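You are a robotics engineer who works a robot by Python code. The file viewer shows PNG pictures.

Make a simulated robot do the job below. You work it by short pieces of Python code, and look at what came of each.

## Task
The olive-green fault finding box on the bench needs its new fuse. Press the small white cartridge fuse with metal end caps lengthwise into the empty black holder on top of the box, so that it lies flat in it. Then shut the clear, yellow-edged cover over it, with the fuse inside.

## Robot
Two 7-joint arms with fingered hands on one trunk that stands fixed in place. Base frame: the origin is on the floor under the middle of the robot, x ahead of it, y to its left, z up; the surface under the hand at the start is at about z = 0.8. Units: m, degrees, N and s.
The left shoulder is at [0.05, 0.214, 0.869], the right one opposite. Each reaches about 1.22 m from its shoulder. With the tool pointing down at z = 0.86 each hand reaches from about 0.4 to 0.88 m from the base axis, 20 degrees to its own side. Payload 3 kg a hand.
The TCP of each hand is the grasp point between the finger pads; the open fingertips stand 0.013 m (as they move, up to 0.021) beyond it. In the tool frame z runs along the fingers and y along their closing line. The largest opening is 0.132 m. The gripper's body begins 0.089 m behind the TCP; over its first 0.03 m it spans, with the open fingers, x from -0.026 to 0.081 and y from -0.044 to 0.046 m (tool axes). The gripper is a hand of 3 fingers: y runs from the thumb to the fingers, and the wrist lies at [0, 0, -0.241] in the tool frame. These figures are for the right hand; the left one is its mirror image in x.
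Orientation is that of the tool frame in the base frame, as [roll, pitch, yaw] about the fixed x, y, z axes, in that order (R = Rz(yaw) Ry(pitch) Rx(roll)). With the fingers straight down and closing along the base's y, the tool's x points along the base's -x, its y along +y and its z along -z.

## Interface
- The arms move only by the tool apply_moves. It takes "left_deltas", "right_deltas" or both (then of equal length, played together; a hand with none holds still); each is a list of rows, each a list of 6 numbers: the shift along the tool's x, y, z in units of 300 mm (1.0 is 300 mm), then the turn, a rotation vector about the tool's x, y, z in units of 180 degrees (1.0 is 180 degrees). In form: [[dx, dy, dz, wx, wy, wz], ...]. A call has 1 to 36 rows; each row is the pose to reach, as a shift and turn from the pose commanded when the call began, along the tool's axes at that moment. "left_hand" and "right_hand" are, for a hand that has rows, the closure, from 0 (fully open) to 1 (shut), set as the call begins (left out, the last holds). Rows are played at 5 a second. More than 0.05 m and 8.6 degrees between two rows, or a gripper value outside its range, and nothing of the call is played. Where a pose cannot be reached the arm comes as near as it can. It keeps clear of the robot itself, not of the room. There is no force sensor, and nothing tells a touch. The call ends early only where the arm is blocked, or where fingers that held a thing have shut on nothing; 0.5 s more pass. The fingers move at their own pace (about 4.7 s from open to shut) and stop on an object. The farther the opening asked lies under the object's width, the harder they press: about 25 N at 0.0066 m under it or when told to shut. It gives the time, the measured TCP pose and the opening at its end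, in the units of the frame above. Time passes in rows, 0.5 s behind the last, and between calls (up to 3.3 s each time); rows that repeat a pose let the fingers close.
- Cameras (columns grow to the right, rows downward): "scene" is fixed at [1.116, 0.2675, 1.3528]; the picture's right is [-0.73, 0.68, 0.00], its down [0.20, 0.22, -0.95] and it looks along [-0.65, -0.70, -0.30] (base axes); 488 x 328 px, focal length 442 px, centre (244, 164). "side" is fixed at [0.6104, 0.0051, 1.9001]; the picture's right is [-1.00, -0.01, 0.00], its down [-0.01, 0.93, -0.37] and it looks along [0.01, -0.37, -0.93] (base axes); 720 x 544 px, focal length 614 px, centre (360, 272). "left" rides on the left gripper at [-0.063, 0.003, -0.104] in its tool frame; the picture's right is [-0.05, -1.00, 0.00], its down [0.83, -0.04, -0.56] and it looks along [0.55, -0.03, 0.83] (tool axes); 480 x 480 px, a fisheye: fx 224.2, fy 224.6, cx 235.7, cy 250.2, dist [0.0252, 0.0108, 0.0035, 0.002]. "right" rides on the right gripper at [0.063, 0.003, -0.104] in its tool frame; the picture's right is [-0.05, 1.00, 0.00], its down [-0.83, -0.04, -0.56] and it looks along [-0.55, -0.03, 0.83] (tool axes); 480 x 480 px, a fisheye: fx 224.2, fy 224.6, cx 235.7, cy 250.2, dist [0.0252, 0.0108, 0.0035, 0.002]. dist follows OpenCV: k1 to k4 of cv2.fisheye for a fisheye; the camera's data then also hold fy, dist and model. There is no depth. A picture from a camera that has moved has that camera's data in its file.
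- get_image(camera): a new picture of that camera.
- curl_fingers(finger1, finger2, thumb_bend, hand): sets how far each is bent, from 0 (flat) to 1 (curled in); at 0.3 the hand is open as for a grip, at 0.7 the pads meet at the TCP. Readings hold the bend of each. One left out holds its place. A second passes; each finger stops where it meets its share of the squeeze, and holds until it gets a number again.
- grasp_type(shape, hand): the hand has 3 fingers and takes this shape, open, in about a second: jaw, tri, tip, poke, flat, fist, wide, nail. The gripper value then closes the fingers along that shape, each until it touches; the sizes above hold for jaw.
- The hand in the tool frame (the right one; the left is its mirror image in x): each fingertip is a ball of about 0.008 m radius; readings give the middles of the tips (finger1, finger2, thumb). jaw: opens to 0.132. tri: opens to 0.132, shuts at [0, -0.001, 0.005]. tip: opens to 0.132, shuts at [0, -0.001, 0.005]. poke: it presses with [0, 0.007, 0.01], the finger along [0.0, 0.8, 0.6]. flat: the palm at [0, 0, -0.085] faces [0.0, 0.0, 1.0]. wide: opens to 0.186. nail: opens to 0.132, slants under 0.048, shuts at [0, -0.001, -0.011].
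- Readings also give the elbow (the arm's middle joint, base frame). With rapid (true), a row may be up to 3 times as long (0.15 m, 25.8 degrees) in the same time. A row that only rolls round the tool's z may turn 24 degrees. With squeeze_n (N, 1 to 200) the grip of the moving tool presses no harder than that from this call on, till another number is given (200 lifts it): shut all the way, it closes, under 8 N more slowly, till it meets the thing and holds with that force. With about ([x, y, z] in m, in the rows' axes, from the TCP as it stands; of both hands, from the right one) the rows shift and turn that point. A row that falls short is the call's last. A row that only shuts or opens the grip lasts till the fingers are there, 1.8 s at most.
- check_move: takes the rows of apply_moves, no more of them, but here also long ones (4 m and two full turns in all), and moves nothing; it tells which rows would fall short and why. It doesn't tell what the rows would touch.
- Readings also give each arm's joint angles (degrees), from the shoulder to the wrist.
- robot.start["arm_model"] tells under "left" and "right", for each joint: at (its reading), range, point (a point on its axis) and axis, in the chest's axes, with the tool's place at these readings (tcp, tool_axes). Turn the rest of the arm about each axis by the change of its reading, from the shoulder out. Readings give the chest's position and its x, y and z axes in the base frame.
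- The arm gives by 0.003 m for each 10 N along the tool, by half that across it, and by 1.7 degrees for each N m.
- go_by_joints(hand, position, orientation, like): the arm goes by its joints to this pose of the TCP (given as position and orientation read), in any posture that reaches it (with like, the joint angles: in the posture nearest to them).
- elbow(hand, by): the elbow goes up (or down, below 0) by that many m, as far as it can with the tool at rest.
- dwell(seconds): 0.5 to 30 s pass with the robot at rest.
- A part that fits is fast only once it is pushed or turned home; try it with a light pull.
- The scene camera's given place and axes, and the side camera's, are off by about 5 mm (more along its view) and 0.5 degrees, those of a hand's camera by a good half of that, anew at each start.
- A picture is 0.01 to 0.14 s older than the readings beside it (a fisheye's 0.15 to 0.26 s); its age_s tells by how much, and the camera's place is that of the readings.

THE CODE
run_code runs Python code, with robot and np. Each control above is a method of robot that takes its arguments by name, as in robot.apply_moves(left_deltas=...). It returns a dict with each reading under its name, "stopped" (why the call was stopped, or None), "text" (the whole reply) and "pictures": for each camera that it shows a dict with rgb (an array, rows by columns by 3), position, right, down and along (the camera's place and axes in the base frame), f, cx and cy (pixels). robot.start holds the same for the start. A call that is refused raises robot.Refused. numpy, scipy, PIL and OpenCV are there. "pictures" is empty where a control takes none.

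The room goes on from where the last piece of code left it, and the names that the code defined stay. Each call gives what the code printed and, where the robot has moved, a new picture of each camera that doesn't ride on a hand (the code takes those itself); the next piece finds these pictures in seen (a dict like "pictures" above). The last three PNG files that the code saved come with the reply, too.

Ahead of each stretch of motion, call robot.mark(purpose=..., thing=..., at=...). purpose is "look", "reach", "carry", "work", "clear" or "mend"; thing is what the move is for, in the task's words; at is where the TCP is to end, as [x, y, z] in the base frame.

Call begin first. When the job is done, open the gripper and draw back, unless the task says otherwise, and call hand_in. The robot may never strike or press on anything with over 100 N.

Request:
begin()

```text
The code runs in /workdir/runs/start0.
time: 0.0
left_position: [0.4358, -0.0252, 1.1902]
left_orientation: [-180.0, 0.0, 149.8]
left_width: 0.1321
left_shape: jaw
left_bend: [0.3, 0.3, 0.3]
left_fingertips: [[-0.0116, 0.074, 0.0052], [0.012, 0.0745, 0.0052], [-0.0001, -0.0747, 0.0035]]
left_joint angles: [-31.6, 3.2, -0.1, 16.8, 0.2, 34.4, 91.5]
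left_elbow: [0.2234, 0.1076, 1.4892]
right_position: [0.3506, -0.4003, 1.1911]
right_orientation: [180.0, 0.0, 149.9]
right_width: 0.1319
right_shape: jaw
right_bend: [0.3, 0.3, 0.3]
right_fingertips: [[0.0113, 0.0745, 0.005], [-0.0117, 0.0738, 0.0047], [-0.0002, -0.0753, 0.0038]]
right_joint angles: [38.7, -1.8, -4.2, 21.4, 8.5, 33.3, -97.9]
right_elbow: [0.1553, -0.2476, 1.5007]
chest position: [0.0011, 0.0007, 0.9526]
chest axes: [[1.0, 0.0, 0.0], [0.0, 1.0, 0.0], [0.0, 0.0, 1.0]]
at 0 s; pictures: scene, side
```

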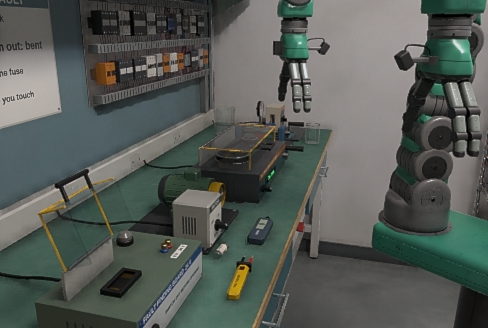

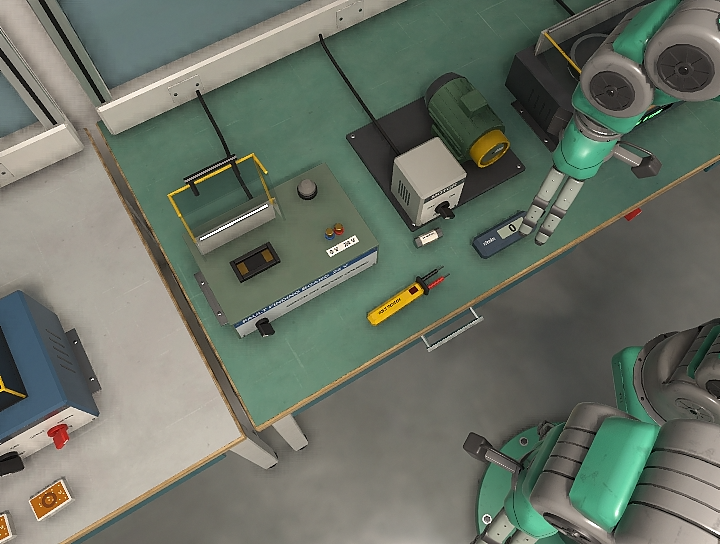

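```python
from PIL import Image
import cv2, json
print(robot.start.keys())
P={}
for c in ['scene','side','left','right']:
    r=robot.get_image(camera=c)
    p=r['pictures'][c]; P[c]=p
    print(c,{k:(v if k!='rgb' else v.shape) for k,v in p.items()})
def crop(p,box,s,name):
    im=Image.fromarray(p['rgb']).crop(box)
    im=im.resize((im.width*s,im.height*s),Image.BICUBIC); im.save(name)
crop(P['side'],(150,130,470,360),4,'a.png')
crop(P['scene'],(20,150,280,328),5,'b.png')
Image.fromarray(np.hstack([P['left']['rgb'],P['right']['rgb']])).save('c.png')
print(robot.start['arm_model'])
```

```text
dict_keys(['stopped', 'text', 'time', 'left_position', 'left_orientation', 'left_width', 'left_shape', 'left_bend', 'left_fingertips', 'left_joint angles', 'left_elbow', 'right_position', 'right_orientation', 'right_width', 'right_shape', 'right_bend', 'right_fingertips', 'right_joint angles', 'right_elbow', 'chest position', 'chest axes', 'pictures', 'arm_model'])
scene {'position': array([1.116 , 0.2675, 1.3528]), 'right': array([-0.7335,  0.6797,  0.    ]), 'down': array([ 0.2028,  0.2189, -0.9545]), 'along': array([-0.6487, -0.7001, -0.2984]), 'f': 441.6, 'cx': 244.0, 'cy': 164.0, 'age_s': 0.115, 'rgb': (328, 488, 3)}
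side {'position': array([0.6104, 0.0051, 1.9001]), 'right': array([-0.9999, -0.0142,  0.    ]), 'down': array([-0.0131,  0.9277, -0.373 ]), 'along': array([ 0.0053, -0.373 , -0.9278]), 'f': 613.5, 'cx': 360.0, 'cy': 272.0, 'age_s': 0.1, 'rgb': (544, 720, 3)}
left {'position': array([ 0.492 , -0.0532,  1.2946]), 'right': array([-0.4572, -0.8893, -0.001 ]), 'down': array([-0.74  ,  0.3798,  0.555 ]), 'along': array([-0.4932,  0.2545, -0.8319]), 'f': 224.2, 'cx': 235.7, 'cy': 250.2, 'fy': 224.6, 'dist': array([0.0252, 0.0108, 0.0035, 0.002 ]), 'model': 'fisheye', 'age_s': 0.174, 'rgb': (480, 480, 3)}
right {'position': array([ 0.2999, -0.3654,  1.2936]), 'right': array([0.5484, 0.8361, 0.0013]), 'down': array([ 0.6943, -0.4563,  0.5565]), 'along': array([ 0.4659, -0.3043, -0.8308]), 'f': 224.2, 'cx': 235.7, 'cy': 250.2, 'fy': 224.6, 'dist': array([0.0252, 0.0108, 0.0035, 0.002 ]), 'model': 'fisheye', 'age_s': 0.194, 'rgb': (480, 480, 3)}
{'left': {'at': [-31.59, 3.25, -0.1, 16.75, 0.21, 34.41, 91.48], 'range': [[-141.0, 141.0], [-24.0, 37.0], [-36.0, 36.0], [-17.0, 37.0], [-164.0, 164.0], [-39.0, 39.0], [-172.0, 172.0]], 'point': [[0.05, 0.2137, -0.085], [0.061, 0.207, 0.1509], [0.0827, 0.1935, 0.3002], [0.2221, 0.1067, 0.5358], [0.2848, 0.0679, 0.5531], [0.4356, -0.0251, 0.4783], [0.4356, -0.0251, 0.4183]], 'axis': [[0.0, 0.0, 1.0], [1.5717, 2.5554, 0.0], [-1.679, 1.0327, 0.3386], [2.0976, 3.4058, 0.0142], [-0.8284, 0.5111, -0.2292], [1.5754, 2.5531, -0.0002], [-0.0002, 0.0002, 1.0]], 'slides': [False, False, False, False, False, False, False], 'tcp': [0.4357, -0.0252, 0.2369], 'tool_axes': [[-0.8643, 0.503, -0.0002], [0.503, 0.8643, -0.0001], [0.0002, -0.0002, -1.0]]}, 'right': {'at': [38.74, -1.85, -4.22, 21.4, 8.54, 33.3, -97.89], 'range': [[-141.0, 141.0], [-24.0, 37.0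], [-36.0, 36.0], [-17.0, 37.0], [-164.0, 164.0], [-39.0, 39.0], [-172.0, 172.0]], 'point': [[0.05, -0.2138, -0.085], [0.0443, -0.2092, 0.1513], [0.0364, -0.1957, 0.3019], [0.1548, -0.2465, 0.5474], [0.2136, -0.2926, 0.5604], [0.3518, -0.4008, 0.4782], [0.3518, -0.4008, 0.4182]], 'axis': [[0.0, 0.0, -1.0], [1.8774, 2.34, 0.0], [1.5527, -1.2457, 0.1932], [2.5203, 3.0507, -0.5844], [0.7754, -0.6077, 0.1716], [1.8505, 2.3613, 0.0004], [-0.0001, 0.0002, -1.0]], 'slides': [False, False, False, False, False, False, False], 'tcp': [0.3518, -0.4008, 0.2368], 'tool_axes': [[-0.8643, 0.5029, 0.0002], [0.5029, 0.8643, 0.0002], [-0.0001, 0.0002, -1.0]]}}
at 0 s; pictures: a.png, b.png, c.png
```

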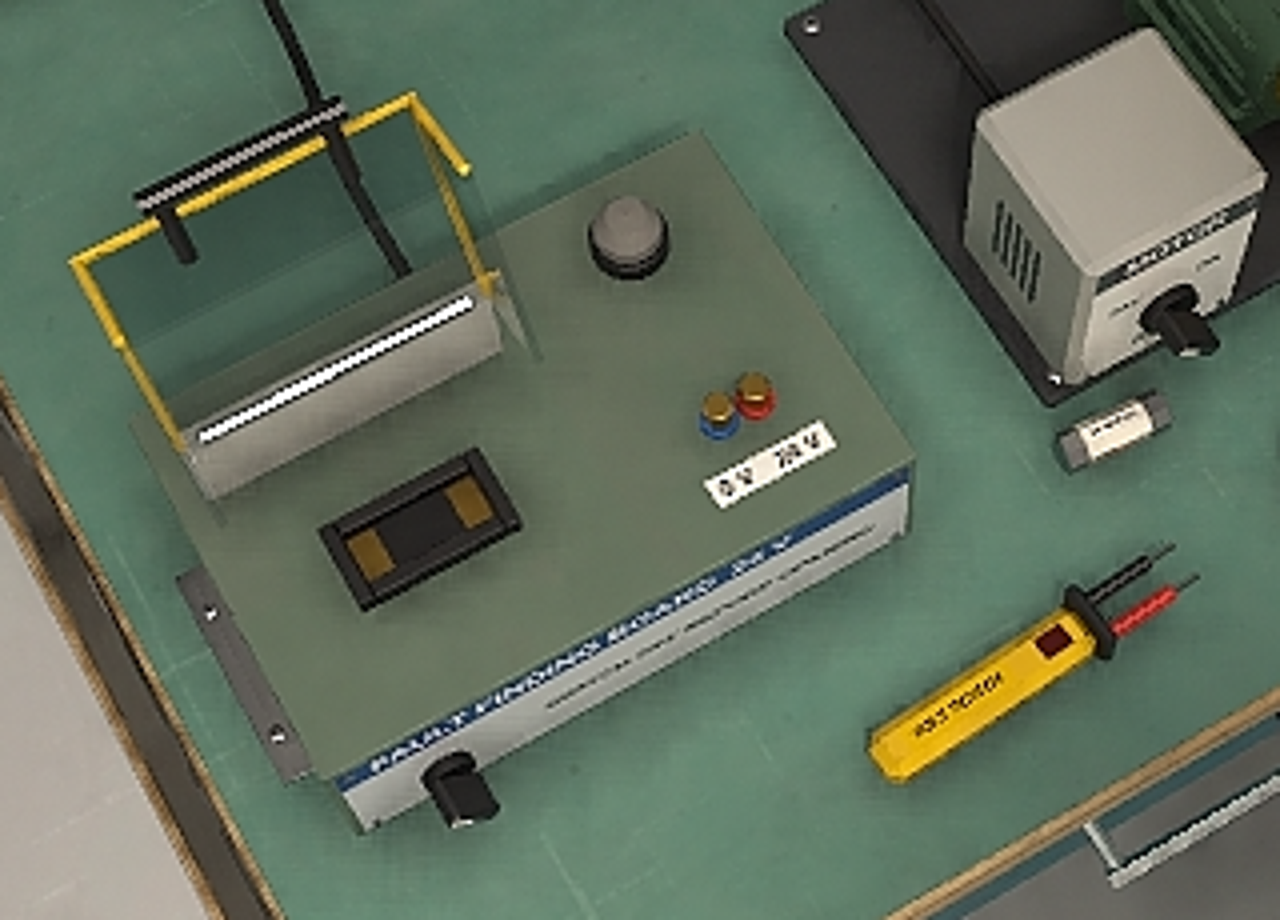

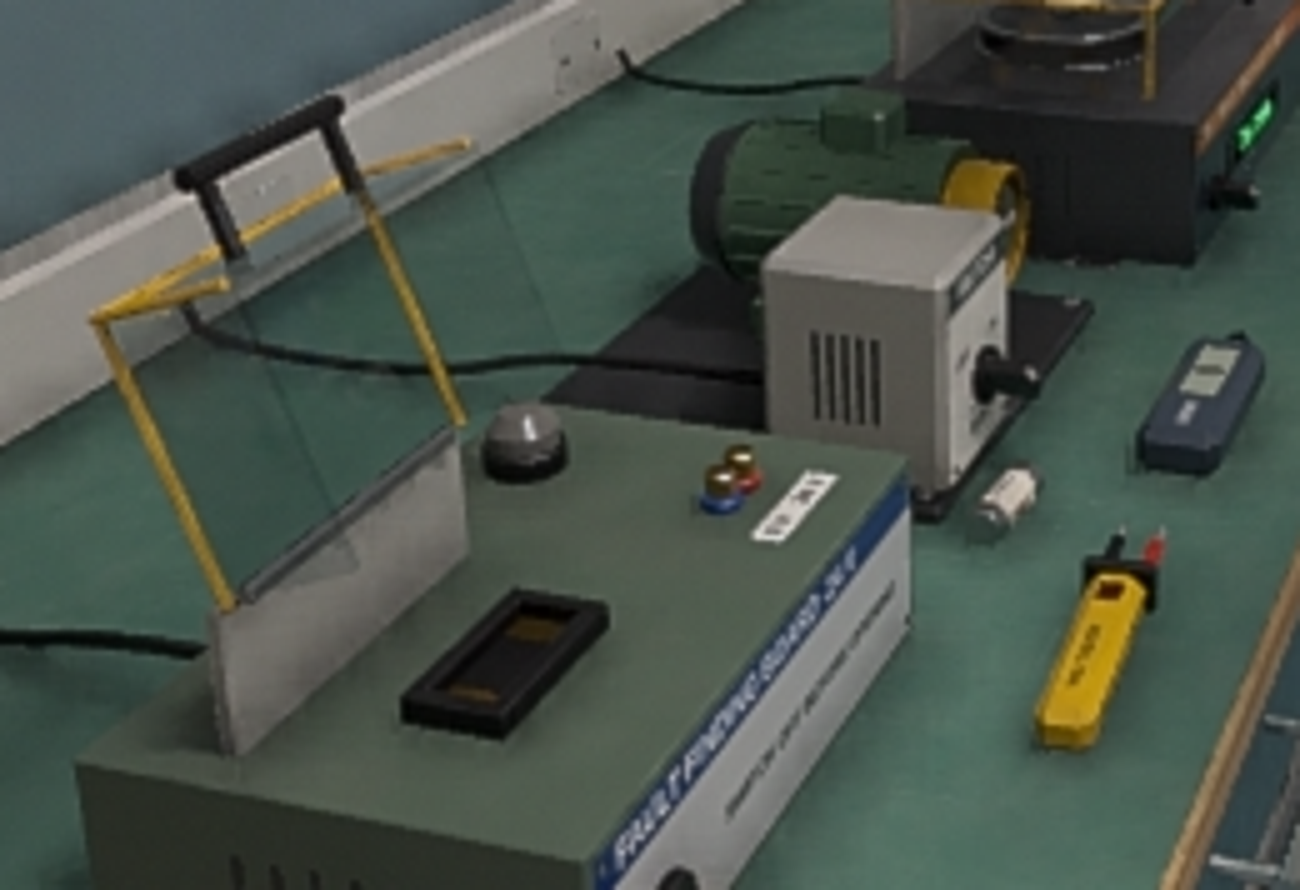

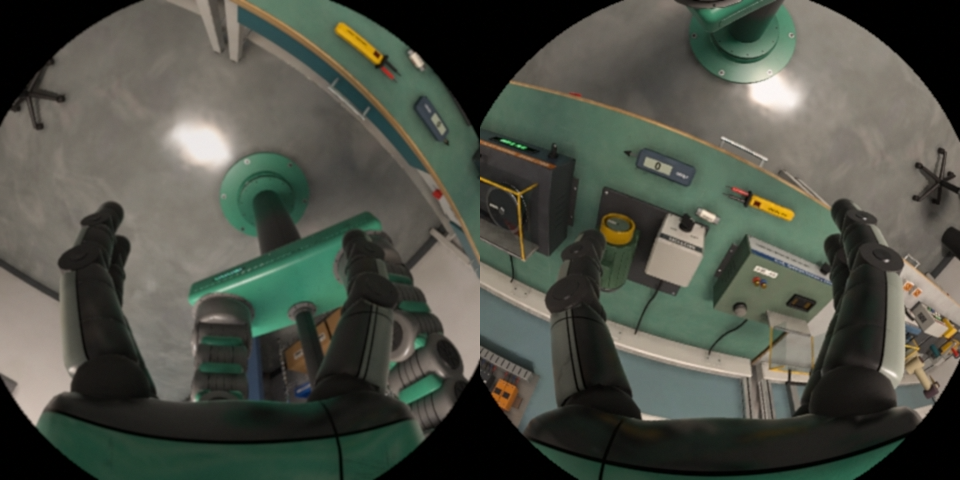

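```python
from scipy.spatial.transform import Rotation as Rot
def axes(p):
    M=np.array([p['right'],p['down'],p['along']]).T
    U,_,Vt=np.linalg.svd(M); return U@Vt
def ray(p,uv):
    if p.get('model')=='fisheye':
        K=np.array([[p['f'],0,p['cx']],[0,p['fy'],p['cy']],[0,0,1]])
        x=(uv[0]-p['cx'])/p['f']; y=(uv[1]-p['cy'])/p['fy']
        td=np.hypot(x,y); th=td; k=p['dist']
        for _ in range(30):
            th=td/(1+k[0]*th**2+k[1]*th**4+k[2]*th**6+k[3]*th**8)
        d=np.array([x/td*np.sin(th),y/td*np.sin(th),np.cos(th)])
    else:
        d=np.array([(uv[0]-p['cx'])/p['f'],(uv[1]-p['cy'])/p['f'],1.])
    d=axes(p)@d
    return np.array(p['position']),d/np.linalg.norm(d)
def proj(p,X):
    c=axes(p).T@(np.array(X)-p['position'])
    if p.get('model')=='fisheye':
        r=np.hypot(c[0],c[1]); th=np.arctan2(r,c[2]); k=p['dist']
        td=th*(1+k[0]*th**2+k[1]*th**4+k[2]*th**6+k[3]*th**8)
        return np.array([p['cx']+p['f']*td*c[0]/r,p['cy']+p['fy']*td*c[1]/r])
    return np.array([p['cx']+p['f']*c[0]/c[2],p['cy']+p['f']*c[1]/c[2]])
def tri(obs):
    A=np.zeros((3,3));b=np.zeros(3);rs=[]
    for p,uv in obs:
        o,d=ray(p,uv); M=np.eye(3)-np.outer(d,d); A+=M;b+=M@o; rs.append((o,M))
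    X=np.linalg.solve(A,b)
    return X,[round(np.linalg.norm(M@(X-o))*1000,1) for o,M in rs]
def onz(p,uv,z):
    o,d=ray(p,uv); return o+d*(z-o[2])/d[2]
np.set_printoptions(precision=4,suppress=True)
A_=lambda u,v:(150+u/4,130+v/4)
B_=lambda u,v:(20+u/5,150+v/5)
pts={'fuse':((1114,430),(1005,500)),
'boxFR':((914,459),(906,456)),
'boxFL':((331,779),(588,862)),
'boxBL':((131,420),(76,765)),
'holdBL':((319,530),(402,699)),
'holdFL':((364,602),(504,712)),
'holdFR':((521,519),(609,603)),
'holdBR':((475,448),(516,590)),
'covTL':((74,262),(97,320)),
'covTLtip':((120,344),(226,285)),
'covTRtip':((467,170),(469,146)),
'covHL':((183,448),(227,608)),
'covHR':((490,293),(461,423)),
'hanL':((140,204),(182,180)),
'hanR':((343,106),(338,104)),
'red':((754,384),(740,455)),
'blue':((717,405),(721,475)),
'motTF':((1088,276),(941,290)),
'motTR':((1267,177),(1003,215)),
}
T={}
for k,(a,b) in pts.items():
    X,e=tri([(P['side'],A_(*a)),(P['scene'],B_(*b))]); T[k]=X; print(k,X,e)
crop(P['side'],(400,215,460,260),16,'a.png')
crop(P['scene'],(200,230,250,270),18,'b.png')
crop(P['right'],(190,180,370,380),5,'c.png')
```

```text
fuse [ 0.4828 -0.5037  0.8153] [np.float64(2.0), np.float64(2.0)]
boxFR [ 0.5825 -0.4511  0.8946] [np.float64(1.6), np.float64(1.6)]
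boxFL [ 0.8307 -0.2978  0.8933] [np.float64(2.1), np.float64(2.1)]
boxBL [ 0.9355 -0.4647  0.8947] [np.float64(2.8), np.float64(2.8)]
holdBL [ 0.8423 -0.4064  0.9077] [np.float64(3.0), np.float64(3.0)]
holdFL [ 0.82   -0.3729  0.9084] [np.float64(2.6), np.float64(2.6)]
holdFR [ 0.7547 -0.4133  0.9073] [np.float64(2.5), np.float64(2.5)]
holdBR [ 0.7766 -0.4467  0.9075] [np.float64(3.3), np.float64(3.3)]
covTL [ 0.9111 -0.4541  1.0593] [np.float64(4.0), np.float64(4.0)]
covTLtip [ 0.8834 -0.41    1.0772] [np.float64(3.5), np.float64(3.5)]
covTRtip [ 0.7593 -0.4883  1.0746] [np.float64(3.5), np.float64(3.5)]
covHL [ 0.8917 -0.4228  0.9571] [np.float64(2.7), np.float64(2.7)]
covHR [ 0.7675 -0.4989  0.9563] [np.float64(2.5), np.float64(2.5)]
hanL [ 0.8762 -0.4582  1.0982] [np.float64(3.2), np.float64(3.2)]
hanR [ 0.8035 -0.5009  1.0987] [np.float64(4.0), np.float64(4.0)]
red [ 0.6534 -0.4783  0.9103] [np.float64(3.5), np.float64(3.5)]
blue [ 0.6697 -0.4677  0.9105] [np.float64(3.3), np.float64(3.3)]
motTF [ 0.505  -0.5248  0.9298] [np.float64(3.1), np.float64(3.1)]
motTR [ 0.4231 -0.5751  0.9331] [np.float64(2.9), np.float64(2.9)]
at 0 s; pictures: a.png, b.png, c.png
```

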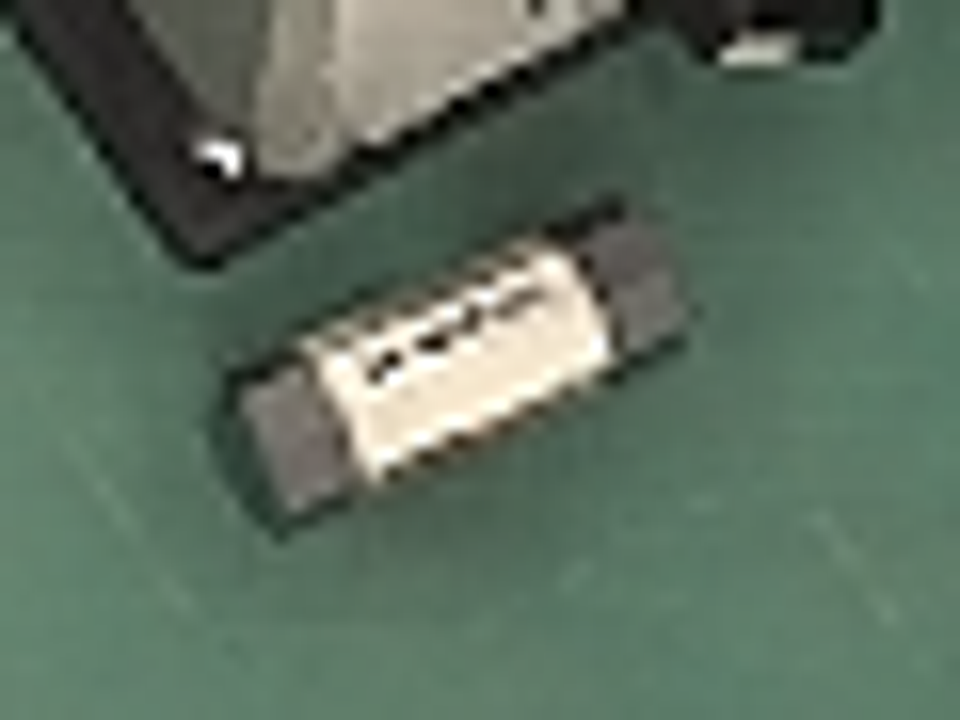

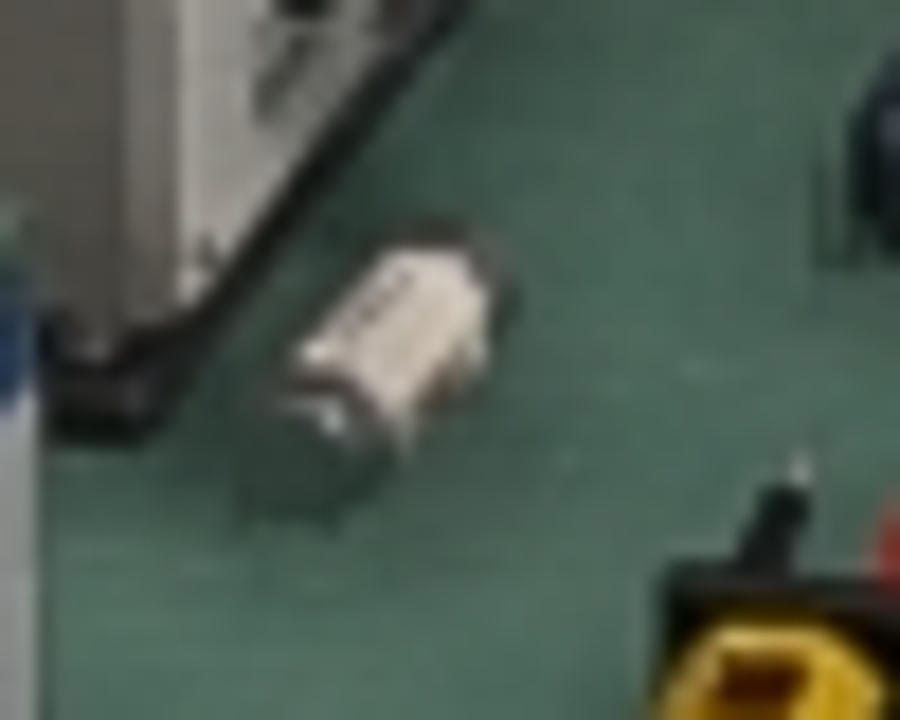

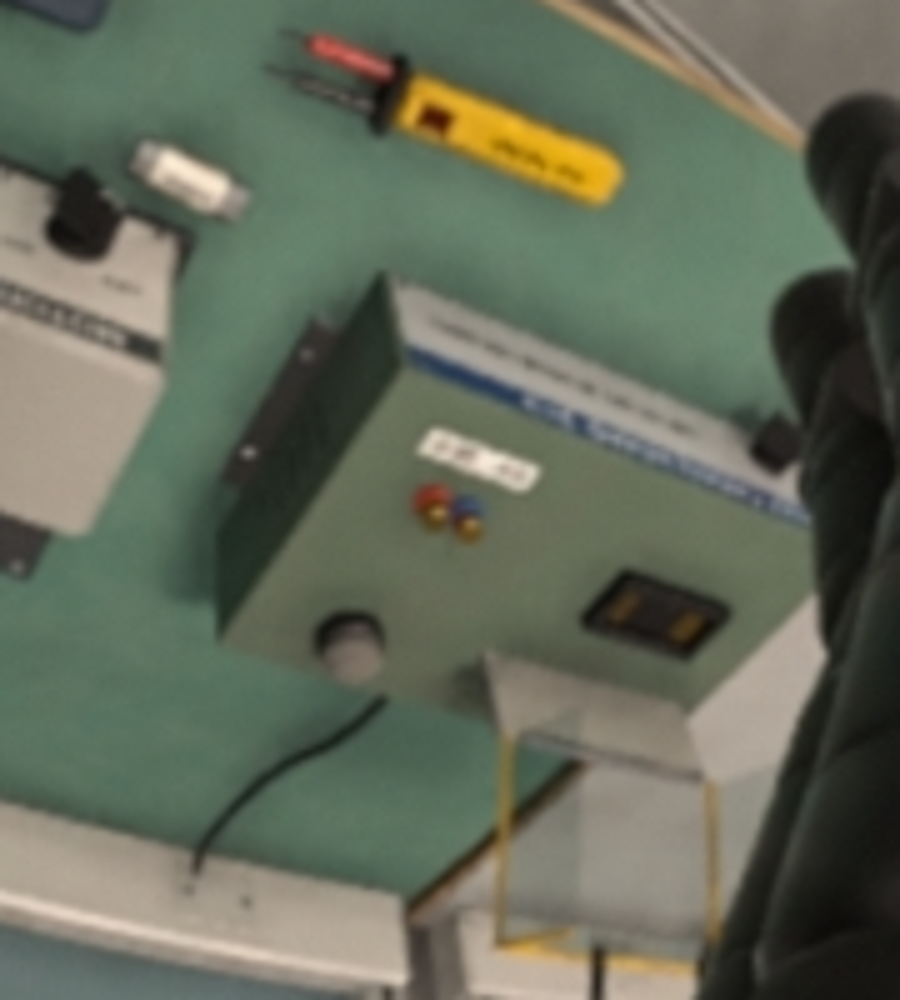

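```python
crop(P['side'],(385,170,475,260),11,'a.png')
crop(P['scene'],(165,185,245,265),12,'b.png')
crop(P['right'],(165,195,255,285),11,'c.png')
```

```text
at 0 s; pictures: a.png, b.png, c.png
```

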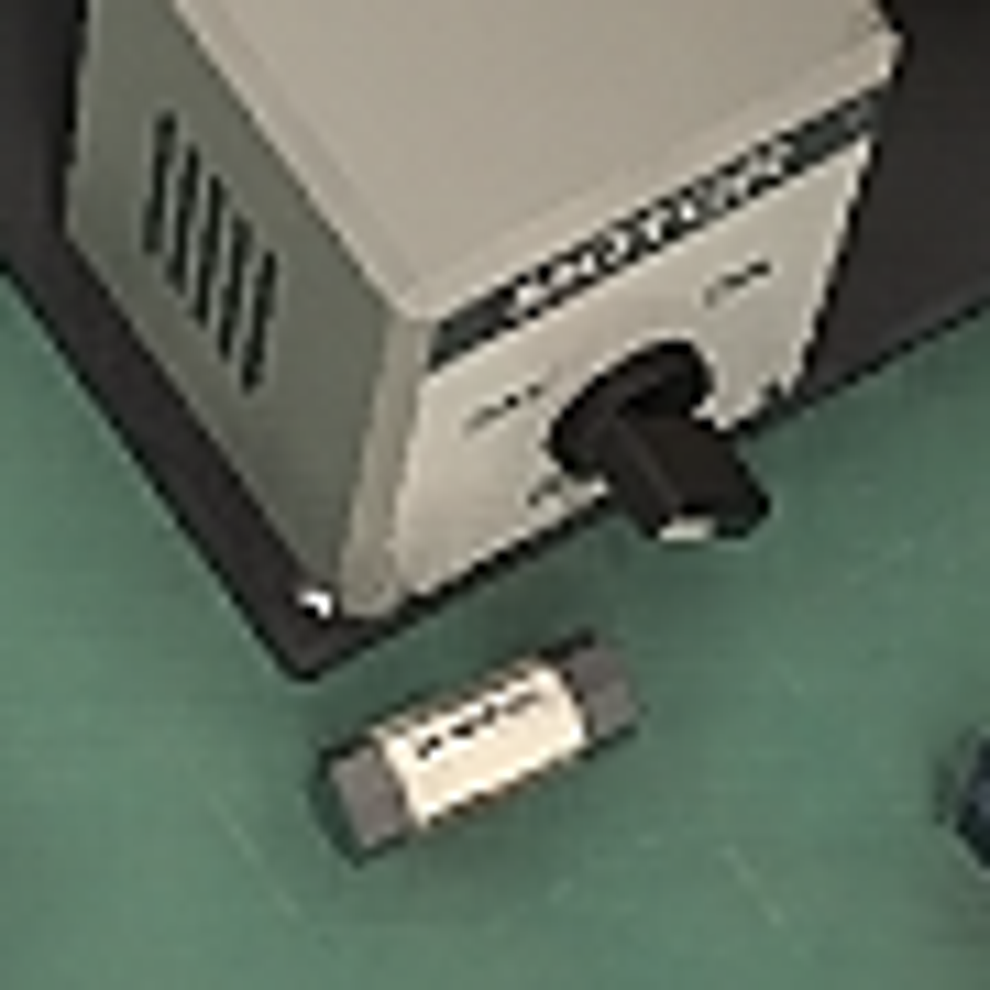

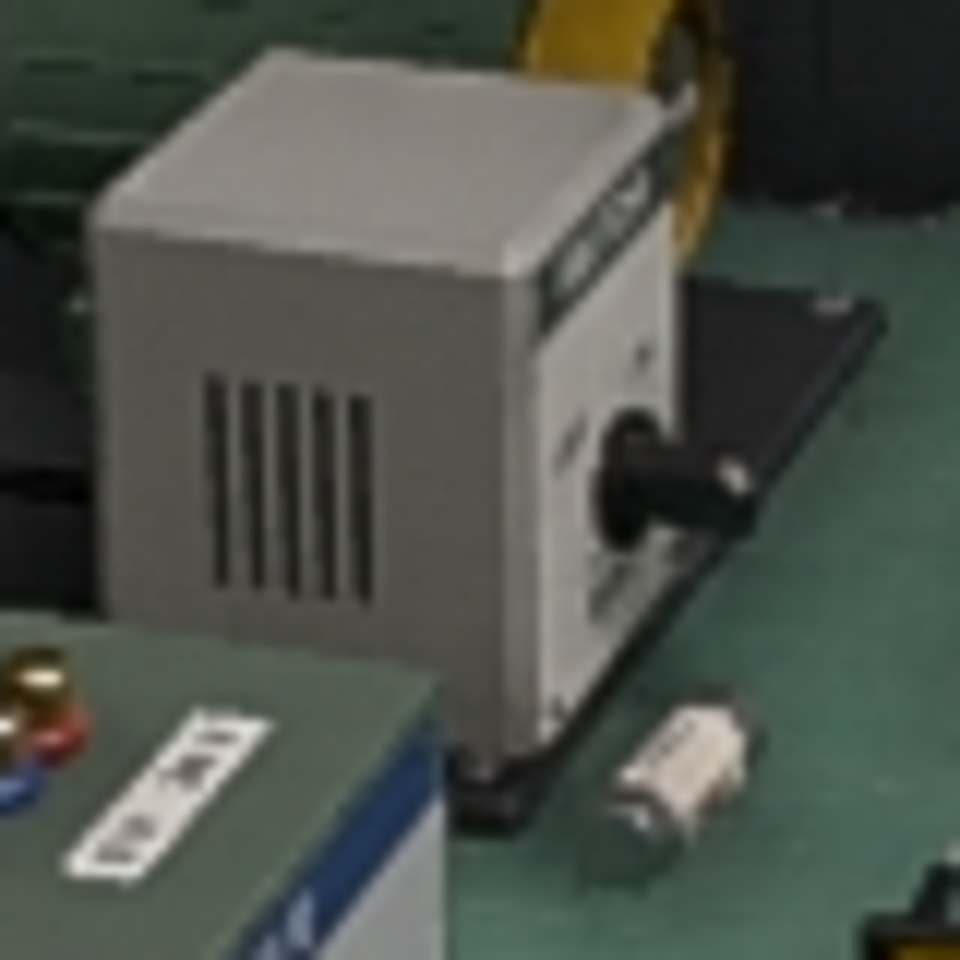

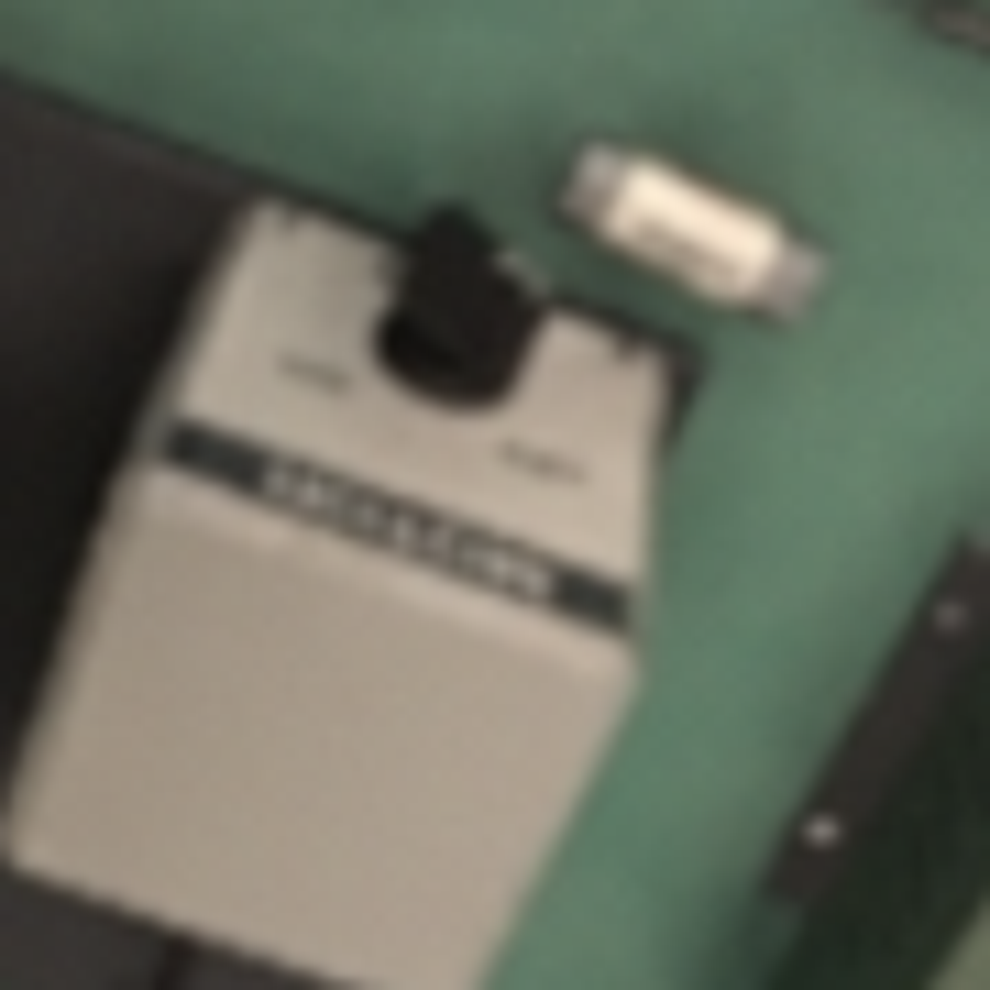

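```python
crop(P['scene'],(260,0,488,170),5,'a.png')
crop(P['side'],(500,100,680,260),6,'b.png')
crop(P['side'],(220,230,290,295),14,'c.png')
```

```text
at 0 s; pictures: a.png, b.png, c.png
```

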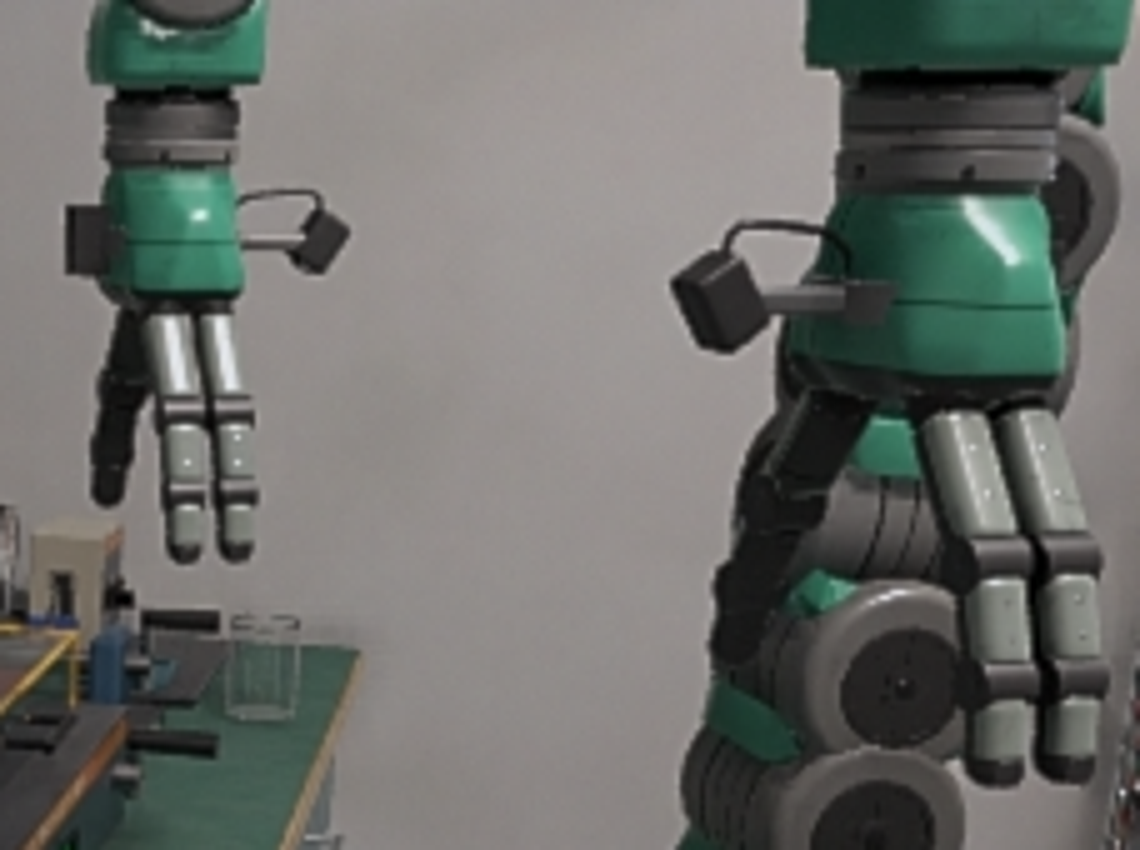

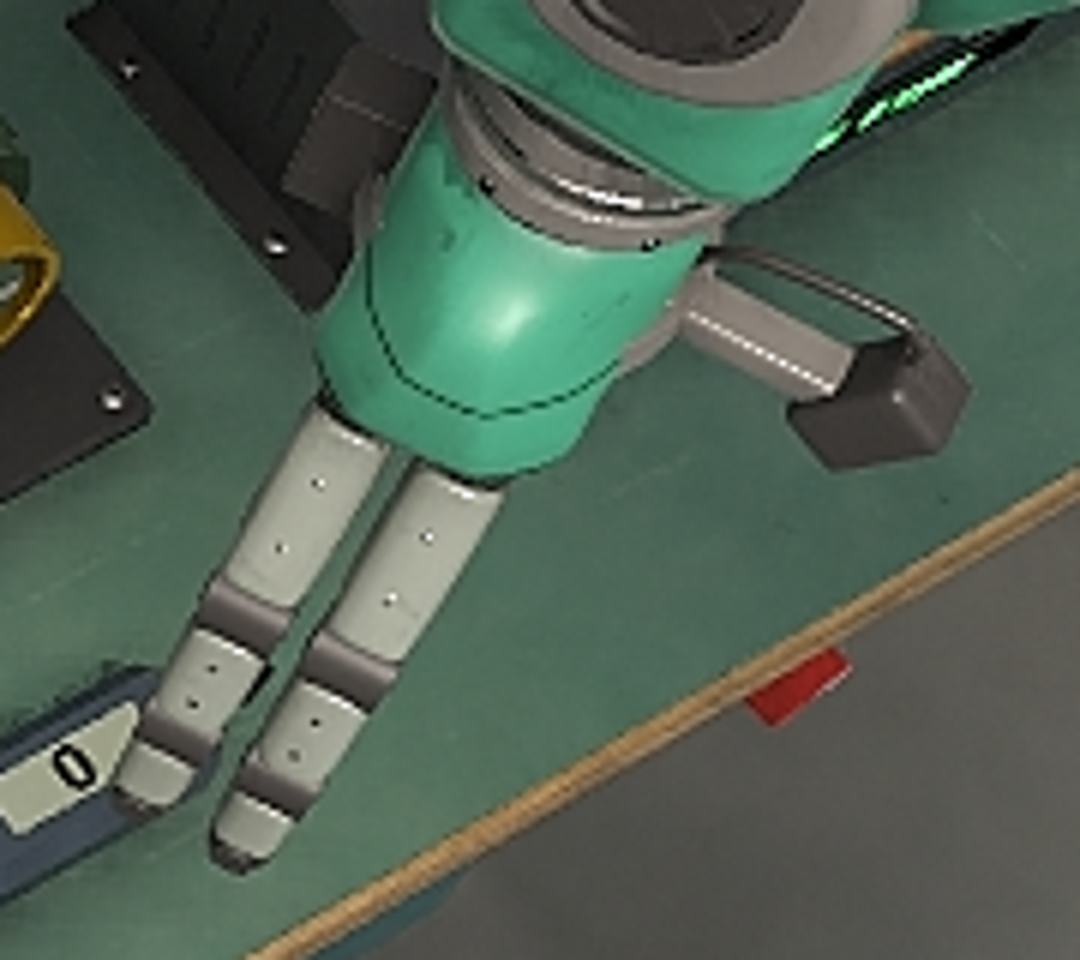

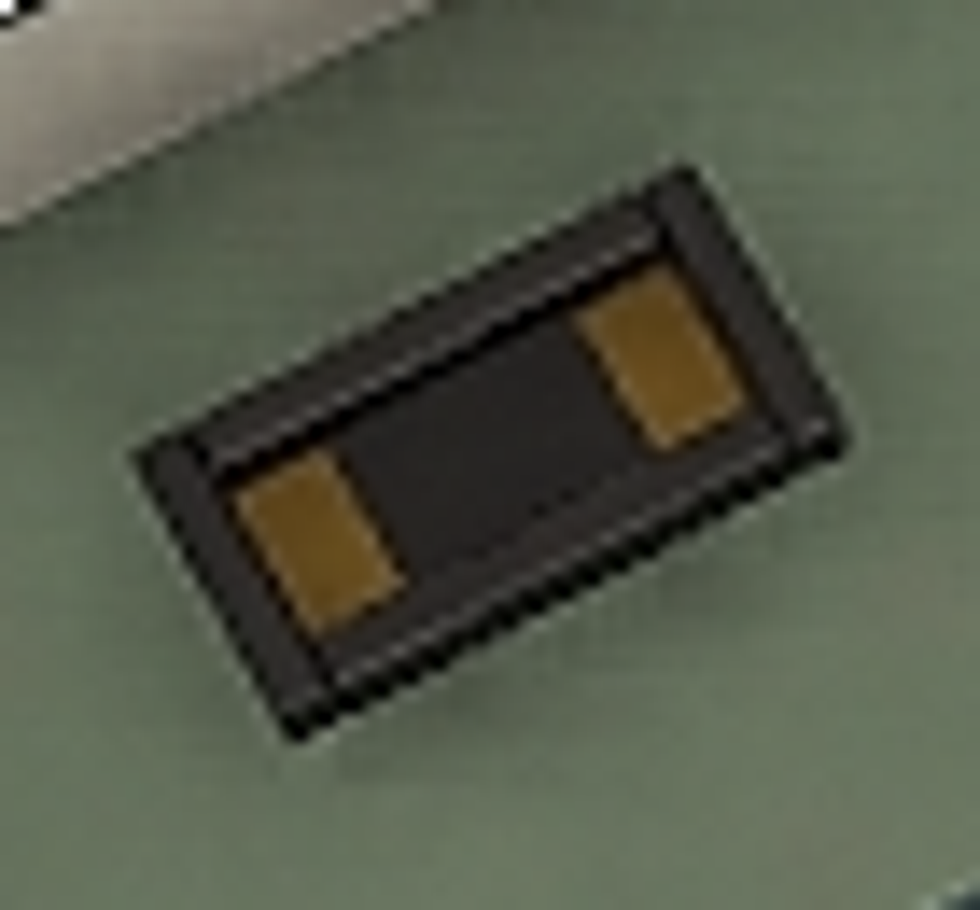

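```python
from scipy.optimize import least_squares
S1=lambda u,v:(385+u/11,170+v/11); C1=lambda u,v:(165+u/12,185+v/12); R1=lambda u,v:(165+u/11,195+v/11); R0=lambda u,v:(190+u/5,180+v/5)
obs={k:{'side':A_(*a),'scene':B_(*b)} for k,(a,b) in pts.items()}
obs['fuse']={'side':S1(482,748),'scene':C1(678,785),'right':R1(692,230)}
obs['boxFR']['right']=R0(407,360)
obs['boxBR']={'side':A_(697,128),'right':R0(220,640)}
obs['red']['right']=R0(436,514); obs['blue']['right']=R0(471,527)
obs['covHR']['right']=R0(508,738); obs['covHL']['right']=R0(712,783)
obs['label']={'side':A_(769,464),'scene':B_(795,507),'right':R0(478,460)}
obs['padL']={'side':(220+316/14,230+540/14),'right':R0(686,627)}
obs['padR']={'side':(220+664/14,230+357/14),'right':R0(622,607),'scene':B_(533,630)}
obs['knobmark']={'side':S1(688,530),'scene':C1(735,475),'right':R1(515,265)}
obs['knoblow']={'side':S1(762,522),'scene':C1(745,525),'right':R1(445,208)}
obs['knobbase']={'side':S1(630,412),'scene':C1(628,478),'right':R1(457,340)}
obs['screw']={'side':S1(316,602),'scene':C1(482,768)}
obs['platecorner']={'side':S1(302,680),'scene':C1(518,832)}
obs['motBF']={'side':S1(400,600),'scene':C1(538,750),'right':R1(655,350)}
known=[]
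def tool2base(r,h,x):
    return np.array(r[h+'_position'])+Rot.from_euler('xyz',r[h+'_orientation'],degrees=True).apply(x)
s=robot.start
known.append(('scene',(260+236/5,545/5),tool2base(s,'right',s['right_fingertips'][0])))
known.append(('scene',(260+184/5,546/5),tool2base(s,'right',s['right_fingertips'][1])))
known.append(('scene',(260+107/5,490/5),tool2base(s,'right',s['right_fingertips'][2])))
known.append(('scene',(260+997/5,760/5),tool2base(s,'left',s['left_fingertips'][0])))
known.append(('scene',(260+1068/5,757/5),tool2base(s,'left',s['left_fingertips'][1])))
known.append(('side',(500+245/6,100+835/6),tool2base(s,'right',s['right_fingertips'][0])))
known.append(('side',(500+147/6,100+783/6),tool2base(s,'right',s['right_fingertips'][1])))
for c,uv,X in known: print(c,np.array(uv)-proj(P[c],X))
def adj(p,d):
    q=dict(p); M=Rot.from_rotvec(d[3:]).as_matrix()@axes(p)
    q['position']=p['position']+d[:3]; q['right'],q['down'],q['along']=M.T; return q
names=list(obs); cams=['side','scene','right']
X0=np.array([tri([(P[c],uv) for c,uv in obs[k].items()])[0] for k in names])
def res(x):
    Q={c:adj(P[c],x[6*i:6*i+6]) for i,c in enumerate(cams)}; r=[]
    for i,c in enumerate(cams):
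        k=0.55 if c=='right' else 1
        r+=list(x[6*i:6*i+3]/(0.004*k))+list(x[6*i+3:6*i+6]/np.radians(0.4*k))
    X=x[18:].reshape(-1,3)
    for k,Xk in zip(names,X):
        for c,uv in obs[k].items(): r+=list((proj(Q[c],Xk)-uv)/0.5)
    for c,uv,Xk in known: r+=list((proj(Q[c],Xk)-uv)/0.8)
    return np.array(r)
sol=least_squares(res,np.r_[np.zeros(18),X0.ravel()],loss='soft_l1')
print(sol.x[:18].reshape(3,6),sol.cost)
D={c:sol.x[6*i:6*i+6] for i,c in enumerate(cams)}
Q={c:adj(P[c],D[c]) for c in cams}
T=dict(zip(names,sol.x[18:].reshape(-1,3)))
d=T['boxFL']-T['boxFR']; ang=np.arctan2(d[1],d[0]); print(np.degrees(ang))
U=np.array([np.cos(ang),np.sin(ang),0]); V=np.array([-U[1],U[0],0]); Z=np.array([0,0,1.])
for k in names: 
    e=T[k]-T['fuse']; print(k,T[k],np.array([e@U,e@V]))
a=onz(Q['side'],S1(342,812),0.815); b=onz(Q['side'],S1(622,678),0.815); print(a,b,np.linalg.norm(a-b),np.degrees(np.arctan2(*(a-b)[[1,0]])))
```

```text
scene [0.2522 1.5978]
scene [0.1508 1.5761]
scene [0.4074 1.3877]
scene [-0.0184  1.8189]
scene [-0.5295  2.0982]
side [-4.0469 -0.3325]
side [-4.3294 -0.1526]
[[-0.0057 -0.0006 -0.003  -0.0006  0.0006  0.    ]
 [ 0.0017  0.0009  0.0014  0.0012  0.0035  0.0008]
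 [ 0.0008 -0.0013  0.0008 -0.0027  0.0012 -0.0025]] 27.45388813167741
31.607499178373708
fuse [ 0.4774 -0.5056  0.8132] [0. 0.]
boxFR [ 0.5768 -0.4548  0.8902] [ 0.1113 -0.0088]
boxFL [ 0.8265 -0.3011  0.8894] [ 0.4045 -0.0088]
boxBL [ 0.9323 -0.4687  0.8903] [ 0.4068 -0.2069]
holdBL [ 0.8385 -0.4098  0.904 ] [ 0.3577 -0.1077]
holdFL [ 0.8159 -0.3762  0.9048] [ 0.3561 -0.0672]
holdFR [ 0.7504 -0.4165  0.9043] [ 0.2792 -0.0672]
holdBR [ 0.7725 -0.45    0.9045] [ 0.2805 -0.1073]
covTL [ 0.9081 -0.4576  1.0564] [ 0.392  -0.1848]
covTLtip [ 0.8801 -0.4133  1.0746] [ 0.3914 -0.1324]
covTRtip [ 0.7556 -0.4913  1.0729] [ 0.2445 -0.1336]
covHL [ 0.8885 -0.4257  0.9542] [ 0.392  -0.1474]
covHR [ 0.7637 -0.5021  0.9543] [ 0.2458 -0.147 ]
hanL [ 0.8731 -0.4614  1.0958] [ 0.3602 -0.1697]
hanR [ 0.8001 -0.5041  1.0968] [ 0.2757 -0.1679]
red [ 0.6488 -0.4807  0.908 ] [ 0.1591 -0.0687]
blue [ 0.6652 -0.4701  0.9083] [ 0.1786 -0.0682]
motTF [ 0.5006 -0.5271  0.9292] [ 0.0086 -0.0305]
motTR [ 0.419  -0.5769  0.9332] [-0.0871 -0.0301]
boxBR [ 0.6812 -0.6253  0.8899] [ 0.1109 -0.2087]
label [ 0.6419 -0.4504  0.8923] [ 0.1691 -0.0392]
padL [ 0.8168 -0.402   0.897 ] [ 0.3434 -0.0896]
padR [ 0.7757 -0.4279  0.8977] [ 0.2948 -0.0901]
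knobmark [ 0.4464 -0.5222  0.8679] [-0.0351  0.0021]
knoblow [ 0.4327 -0.5335  0.849 ] [-0.0526 -0.0003]
knobbase [ 0.4554 -0.5462  0.8622] [-0.04   -0.0231]
screw [ 0.5067 -0.5324  0.8167] [ 0.011  -0.0382]
platecorner [ 0.5082 -0.5209  0.8072] [ 0.0182 -0.0292]
motBF [ 0.4938 -0.5308  0.8183] [ 0.0009 -0.0301]
[ 0.5024 -0.4916  0.815 ] [ 0.4521 -0.5185  0.815 ] 0.05697304237425626 28.13344814318248
at 0 s; pictures: none, as the robot has not moved
```

```python
from scipy.spatial.transform import Slerp, RotationSpline
from scipy.interpolate import CubicSpline, PchipInterpolator
cmd={'p':np.array([0.3518,-0.4008,1.19]),'R':Rot.from_euler('xyz',[180,0,149.8],degrees=True)}
def torows(poses):
    return [list(np.r_[cmd['R'].inv().apply(p-cmd['p'])/0.3,(cmd['R'].inv()*R).as_rotvec()/np.pi].astype(float)) for p,R in poses]
def path(wps,step=0.035,astep=6.5,nmin=2,start=None):
    w=[start or (cmd['p'],cmd['R'])]+list(wps)
    d=[max(np.linalg.norm(b[0]-a[0])/step,np.degrees((a[1].inv()*b[1]).magnitude())/astep,1e-3) for a,b in zip(w,w[1:])]
    t=np.r_[0,np.cumsum(d)]; n=max(nmin,int(np.ceil(t[-1]*1.3)))
    x=np.arange(1,n+1)/n; s_=(0.4*x+0.6*(3*x**2-2*x**3))*t[-1]; s_[-1]=t[-1]
    pp=PchipInterpolator(t,np.array([a[0] for a in w]))(s_)
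    rv=PchipInterpolator(t,np.array([(w[0][1].inv()*a[1]).as_rotvec() for a in w]))(s_)
    return [(pp[i],w[0][1]*Rot.from_rotvec(rv[i])) for i in range(n)]
LOG=[]
def play(poses,**kw):
    rows=[[float(v) for v in r] for r in torows(poses)]
    r=robot.apply_moves(right_deltas=rows,**kw)
    cmd['p'],cmd['R']=np.array(poses[-1][0]),poses[-1][1]
    Rm=Rot.from_euler('xyz',r['right_orientation'],degrees=True)
    print('t',r['time'],'rows',len(rows),'stopped',r['stopped'],'pos',r['right_position'],'err mm',(np.array(r['right_position'])-cmd['p'])*1000,'rot err',np.degrees((Rm*cmd['R'].inv()).as_rotvec()))
    print(' width',r['right_width'],'bend',r['right_bend'],'tips',r['right_fingertips'],'q',r['right_joint angles'])
    LOG.append((dict(cmd),r)); return r
def check(poses):
    r=robot.check_move(right_deltas=[[float(v) for v in r] for r in torows(poses)]); print(r['text']); return r
def Rlean(yawdeg,th,skew=9.2):
    a=np.radians(yawdeg); u=np.array([np.cos(a),np.sin(a),0]); v=np.array([-u[1],u[0],0]); t=np.radians(th)
    x=np.cos(t)*v-np.sin(t)*Z; z=-np.sin(t)*v-np.cos(t)*Z
    return Rot.from_matrix(np.array([x,u,z]).T)*Rot.from_euler('z',skew,degrees=True)
Rg=Rlean(28.1,32); mid=np.array([0.006,0,0.0125])
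print(Rg.apply([0.012,0.074,0]),Rg.as_euler('xyz',degrees=True))
pg=np.array([0.4774,-0.5056,0.819])-Rg.apply(mid)
H=(T['holdBL']+T['holdFL']+T['holdFR']+T['holdBR'])/4; print(H)
Rp=Rlean(31.6,32); pp_=H+Z*0.009-Rp.apply(mid)
check([(pg-Rg.apply([0,0,0.1]),Rg),(pg,Rg),(pg-Rg.apply([0,0,0.15]),Rg),(pp_+Z*0.06,Rp),(pp_,Rp)])
print(pg,pp_)
```

```text
[ 0.0661  0.0353 -0.    ] [174.2948  31.5406 107.2876]
[ 0.7943 -0.4132  0.9044]
every row is in reach
right fingertips at the last pose, as now bent (base frame): [[0.858, -0.375, 0.923], [0.865, -0.394, 0.936], [0.725, -0.444, 0.918]]
[ 0.4758 -0.5046  0.8327] [ 0.7927 -0.4123  0.9272]
at 0 s; pictures: scene, side
```

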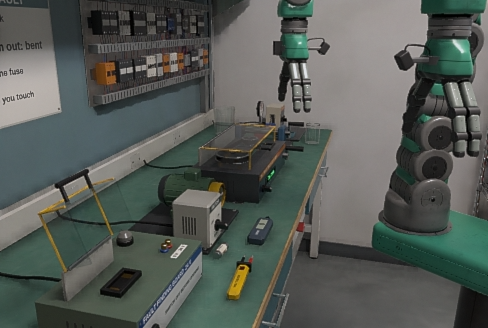

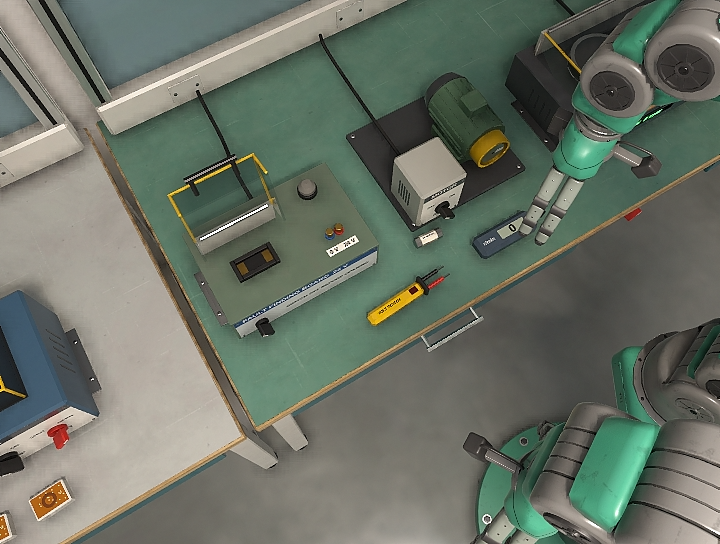

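```python
robot.mark(purpose='reach',thing='white cartridge fuse',at=[float(v) for v in pg])
r=play(path([(pg-Rg.apply([0,0,0.09]),Rg)]),right_hand=0.40)
SH=[]
def snap():
    g=robot.get_image(camera='right'); p=g['pictures']['right']; p['cmd']=dict(cmd); p['r']=g; SH.append(p); return p
p1=snap(); crop(p1,(0,0,480,480),2,'a.png')
uv=proj(p1,T['fuse']); print(uv)
crop(p1,(160,130,320,290),6,'b.png')
print(p1['r']['text'])
```

```text
t 2.9 rows 12 stopped None pos [0.4527, -0.4616, 0.9105] err mm [-0.6358  0.9684  1.4365] rot err [-0.1346  0.2303  0.1527]
 width 0.0786 bend [0.46, 0.46, 0.47] tips [[0.0124, 0.047, 0.007], [-0.0119, 0.0469, 0.007], [-0.0003, -0.0479, 0.0046]] q [17.2, 2.5, -15.5, 36.0, 34.4, 2.9, -59.5]
[235.8023 174.7197]
taken
at 3 s; pictures: scene, side, a.png, b.png
```

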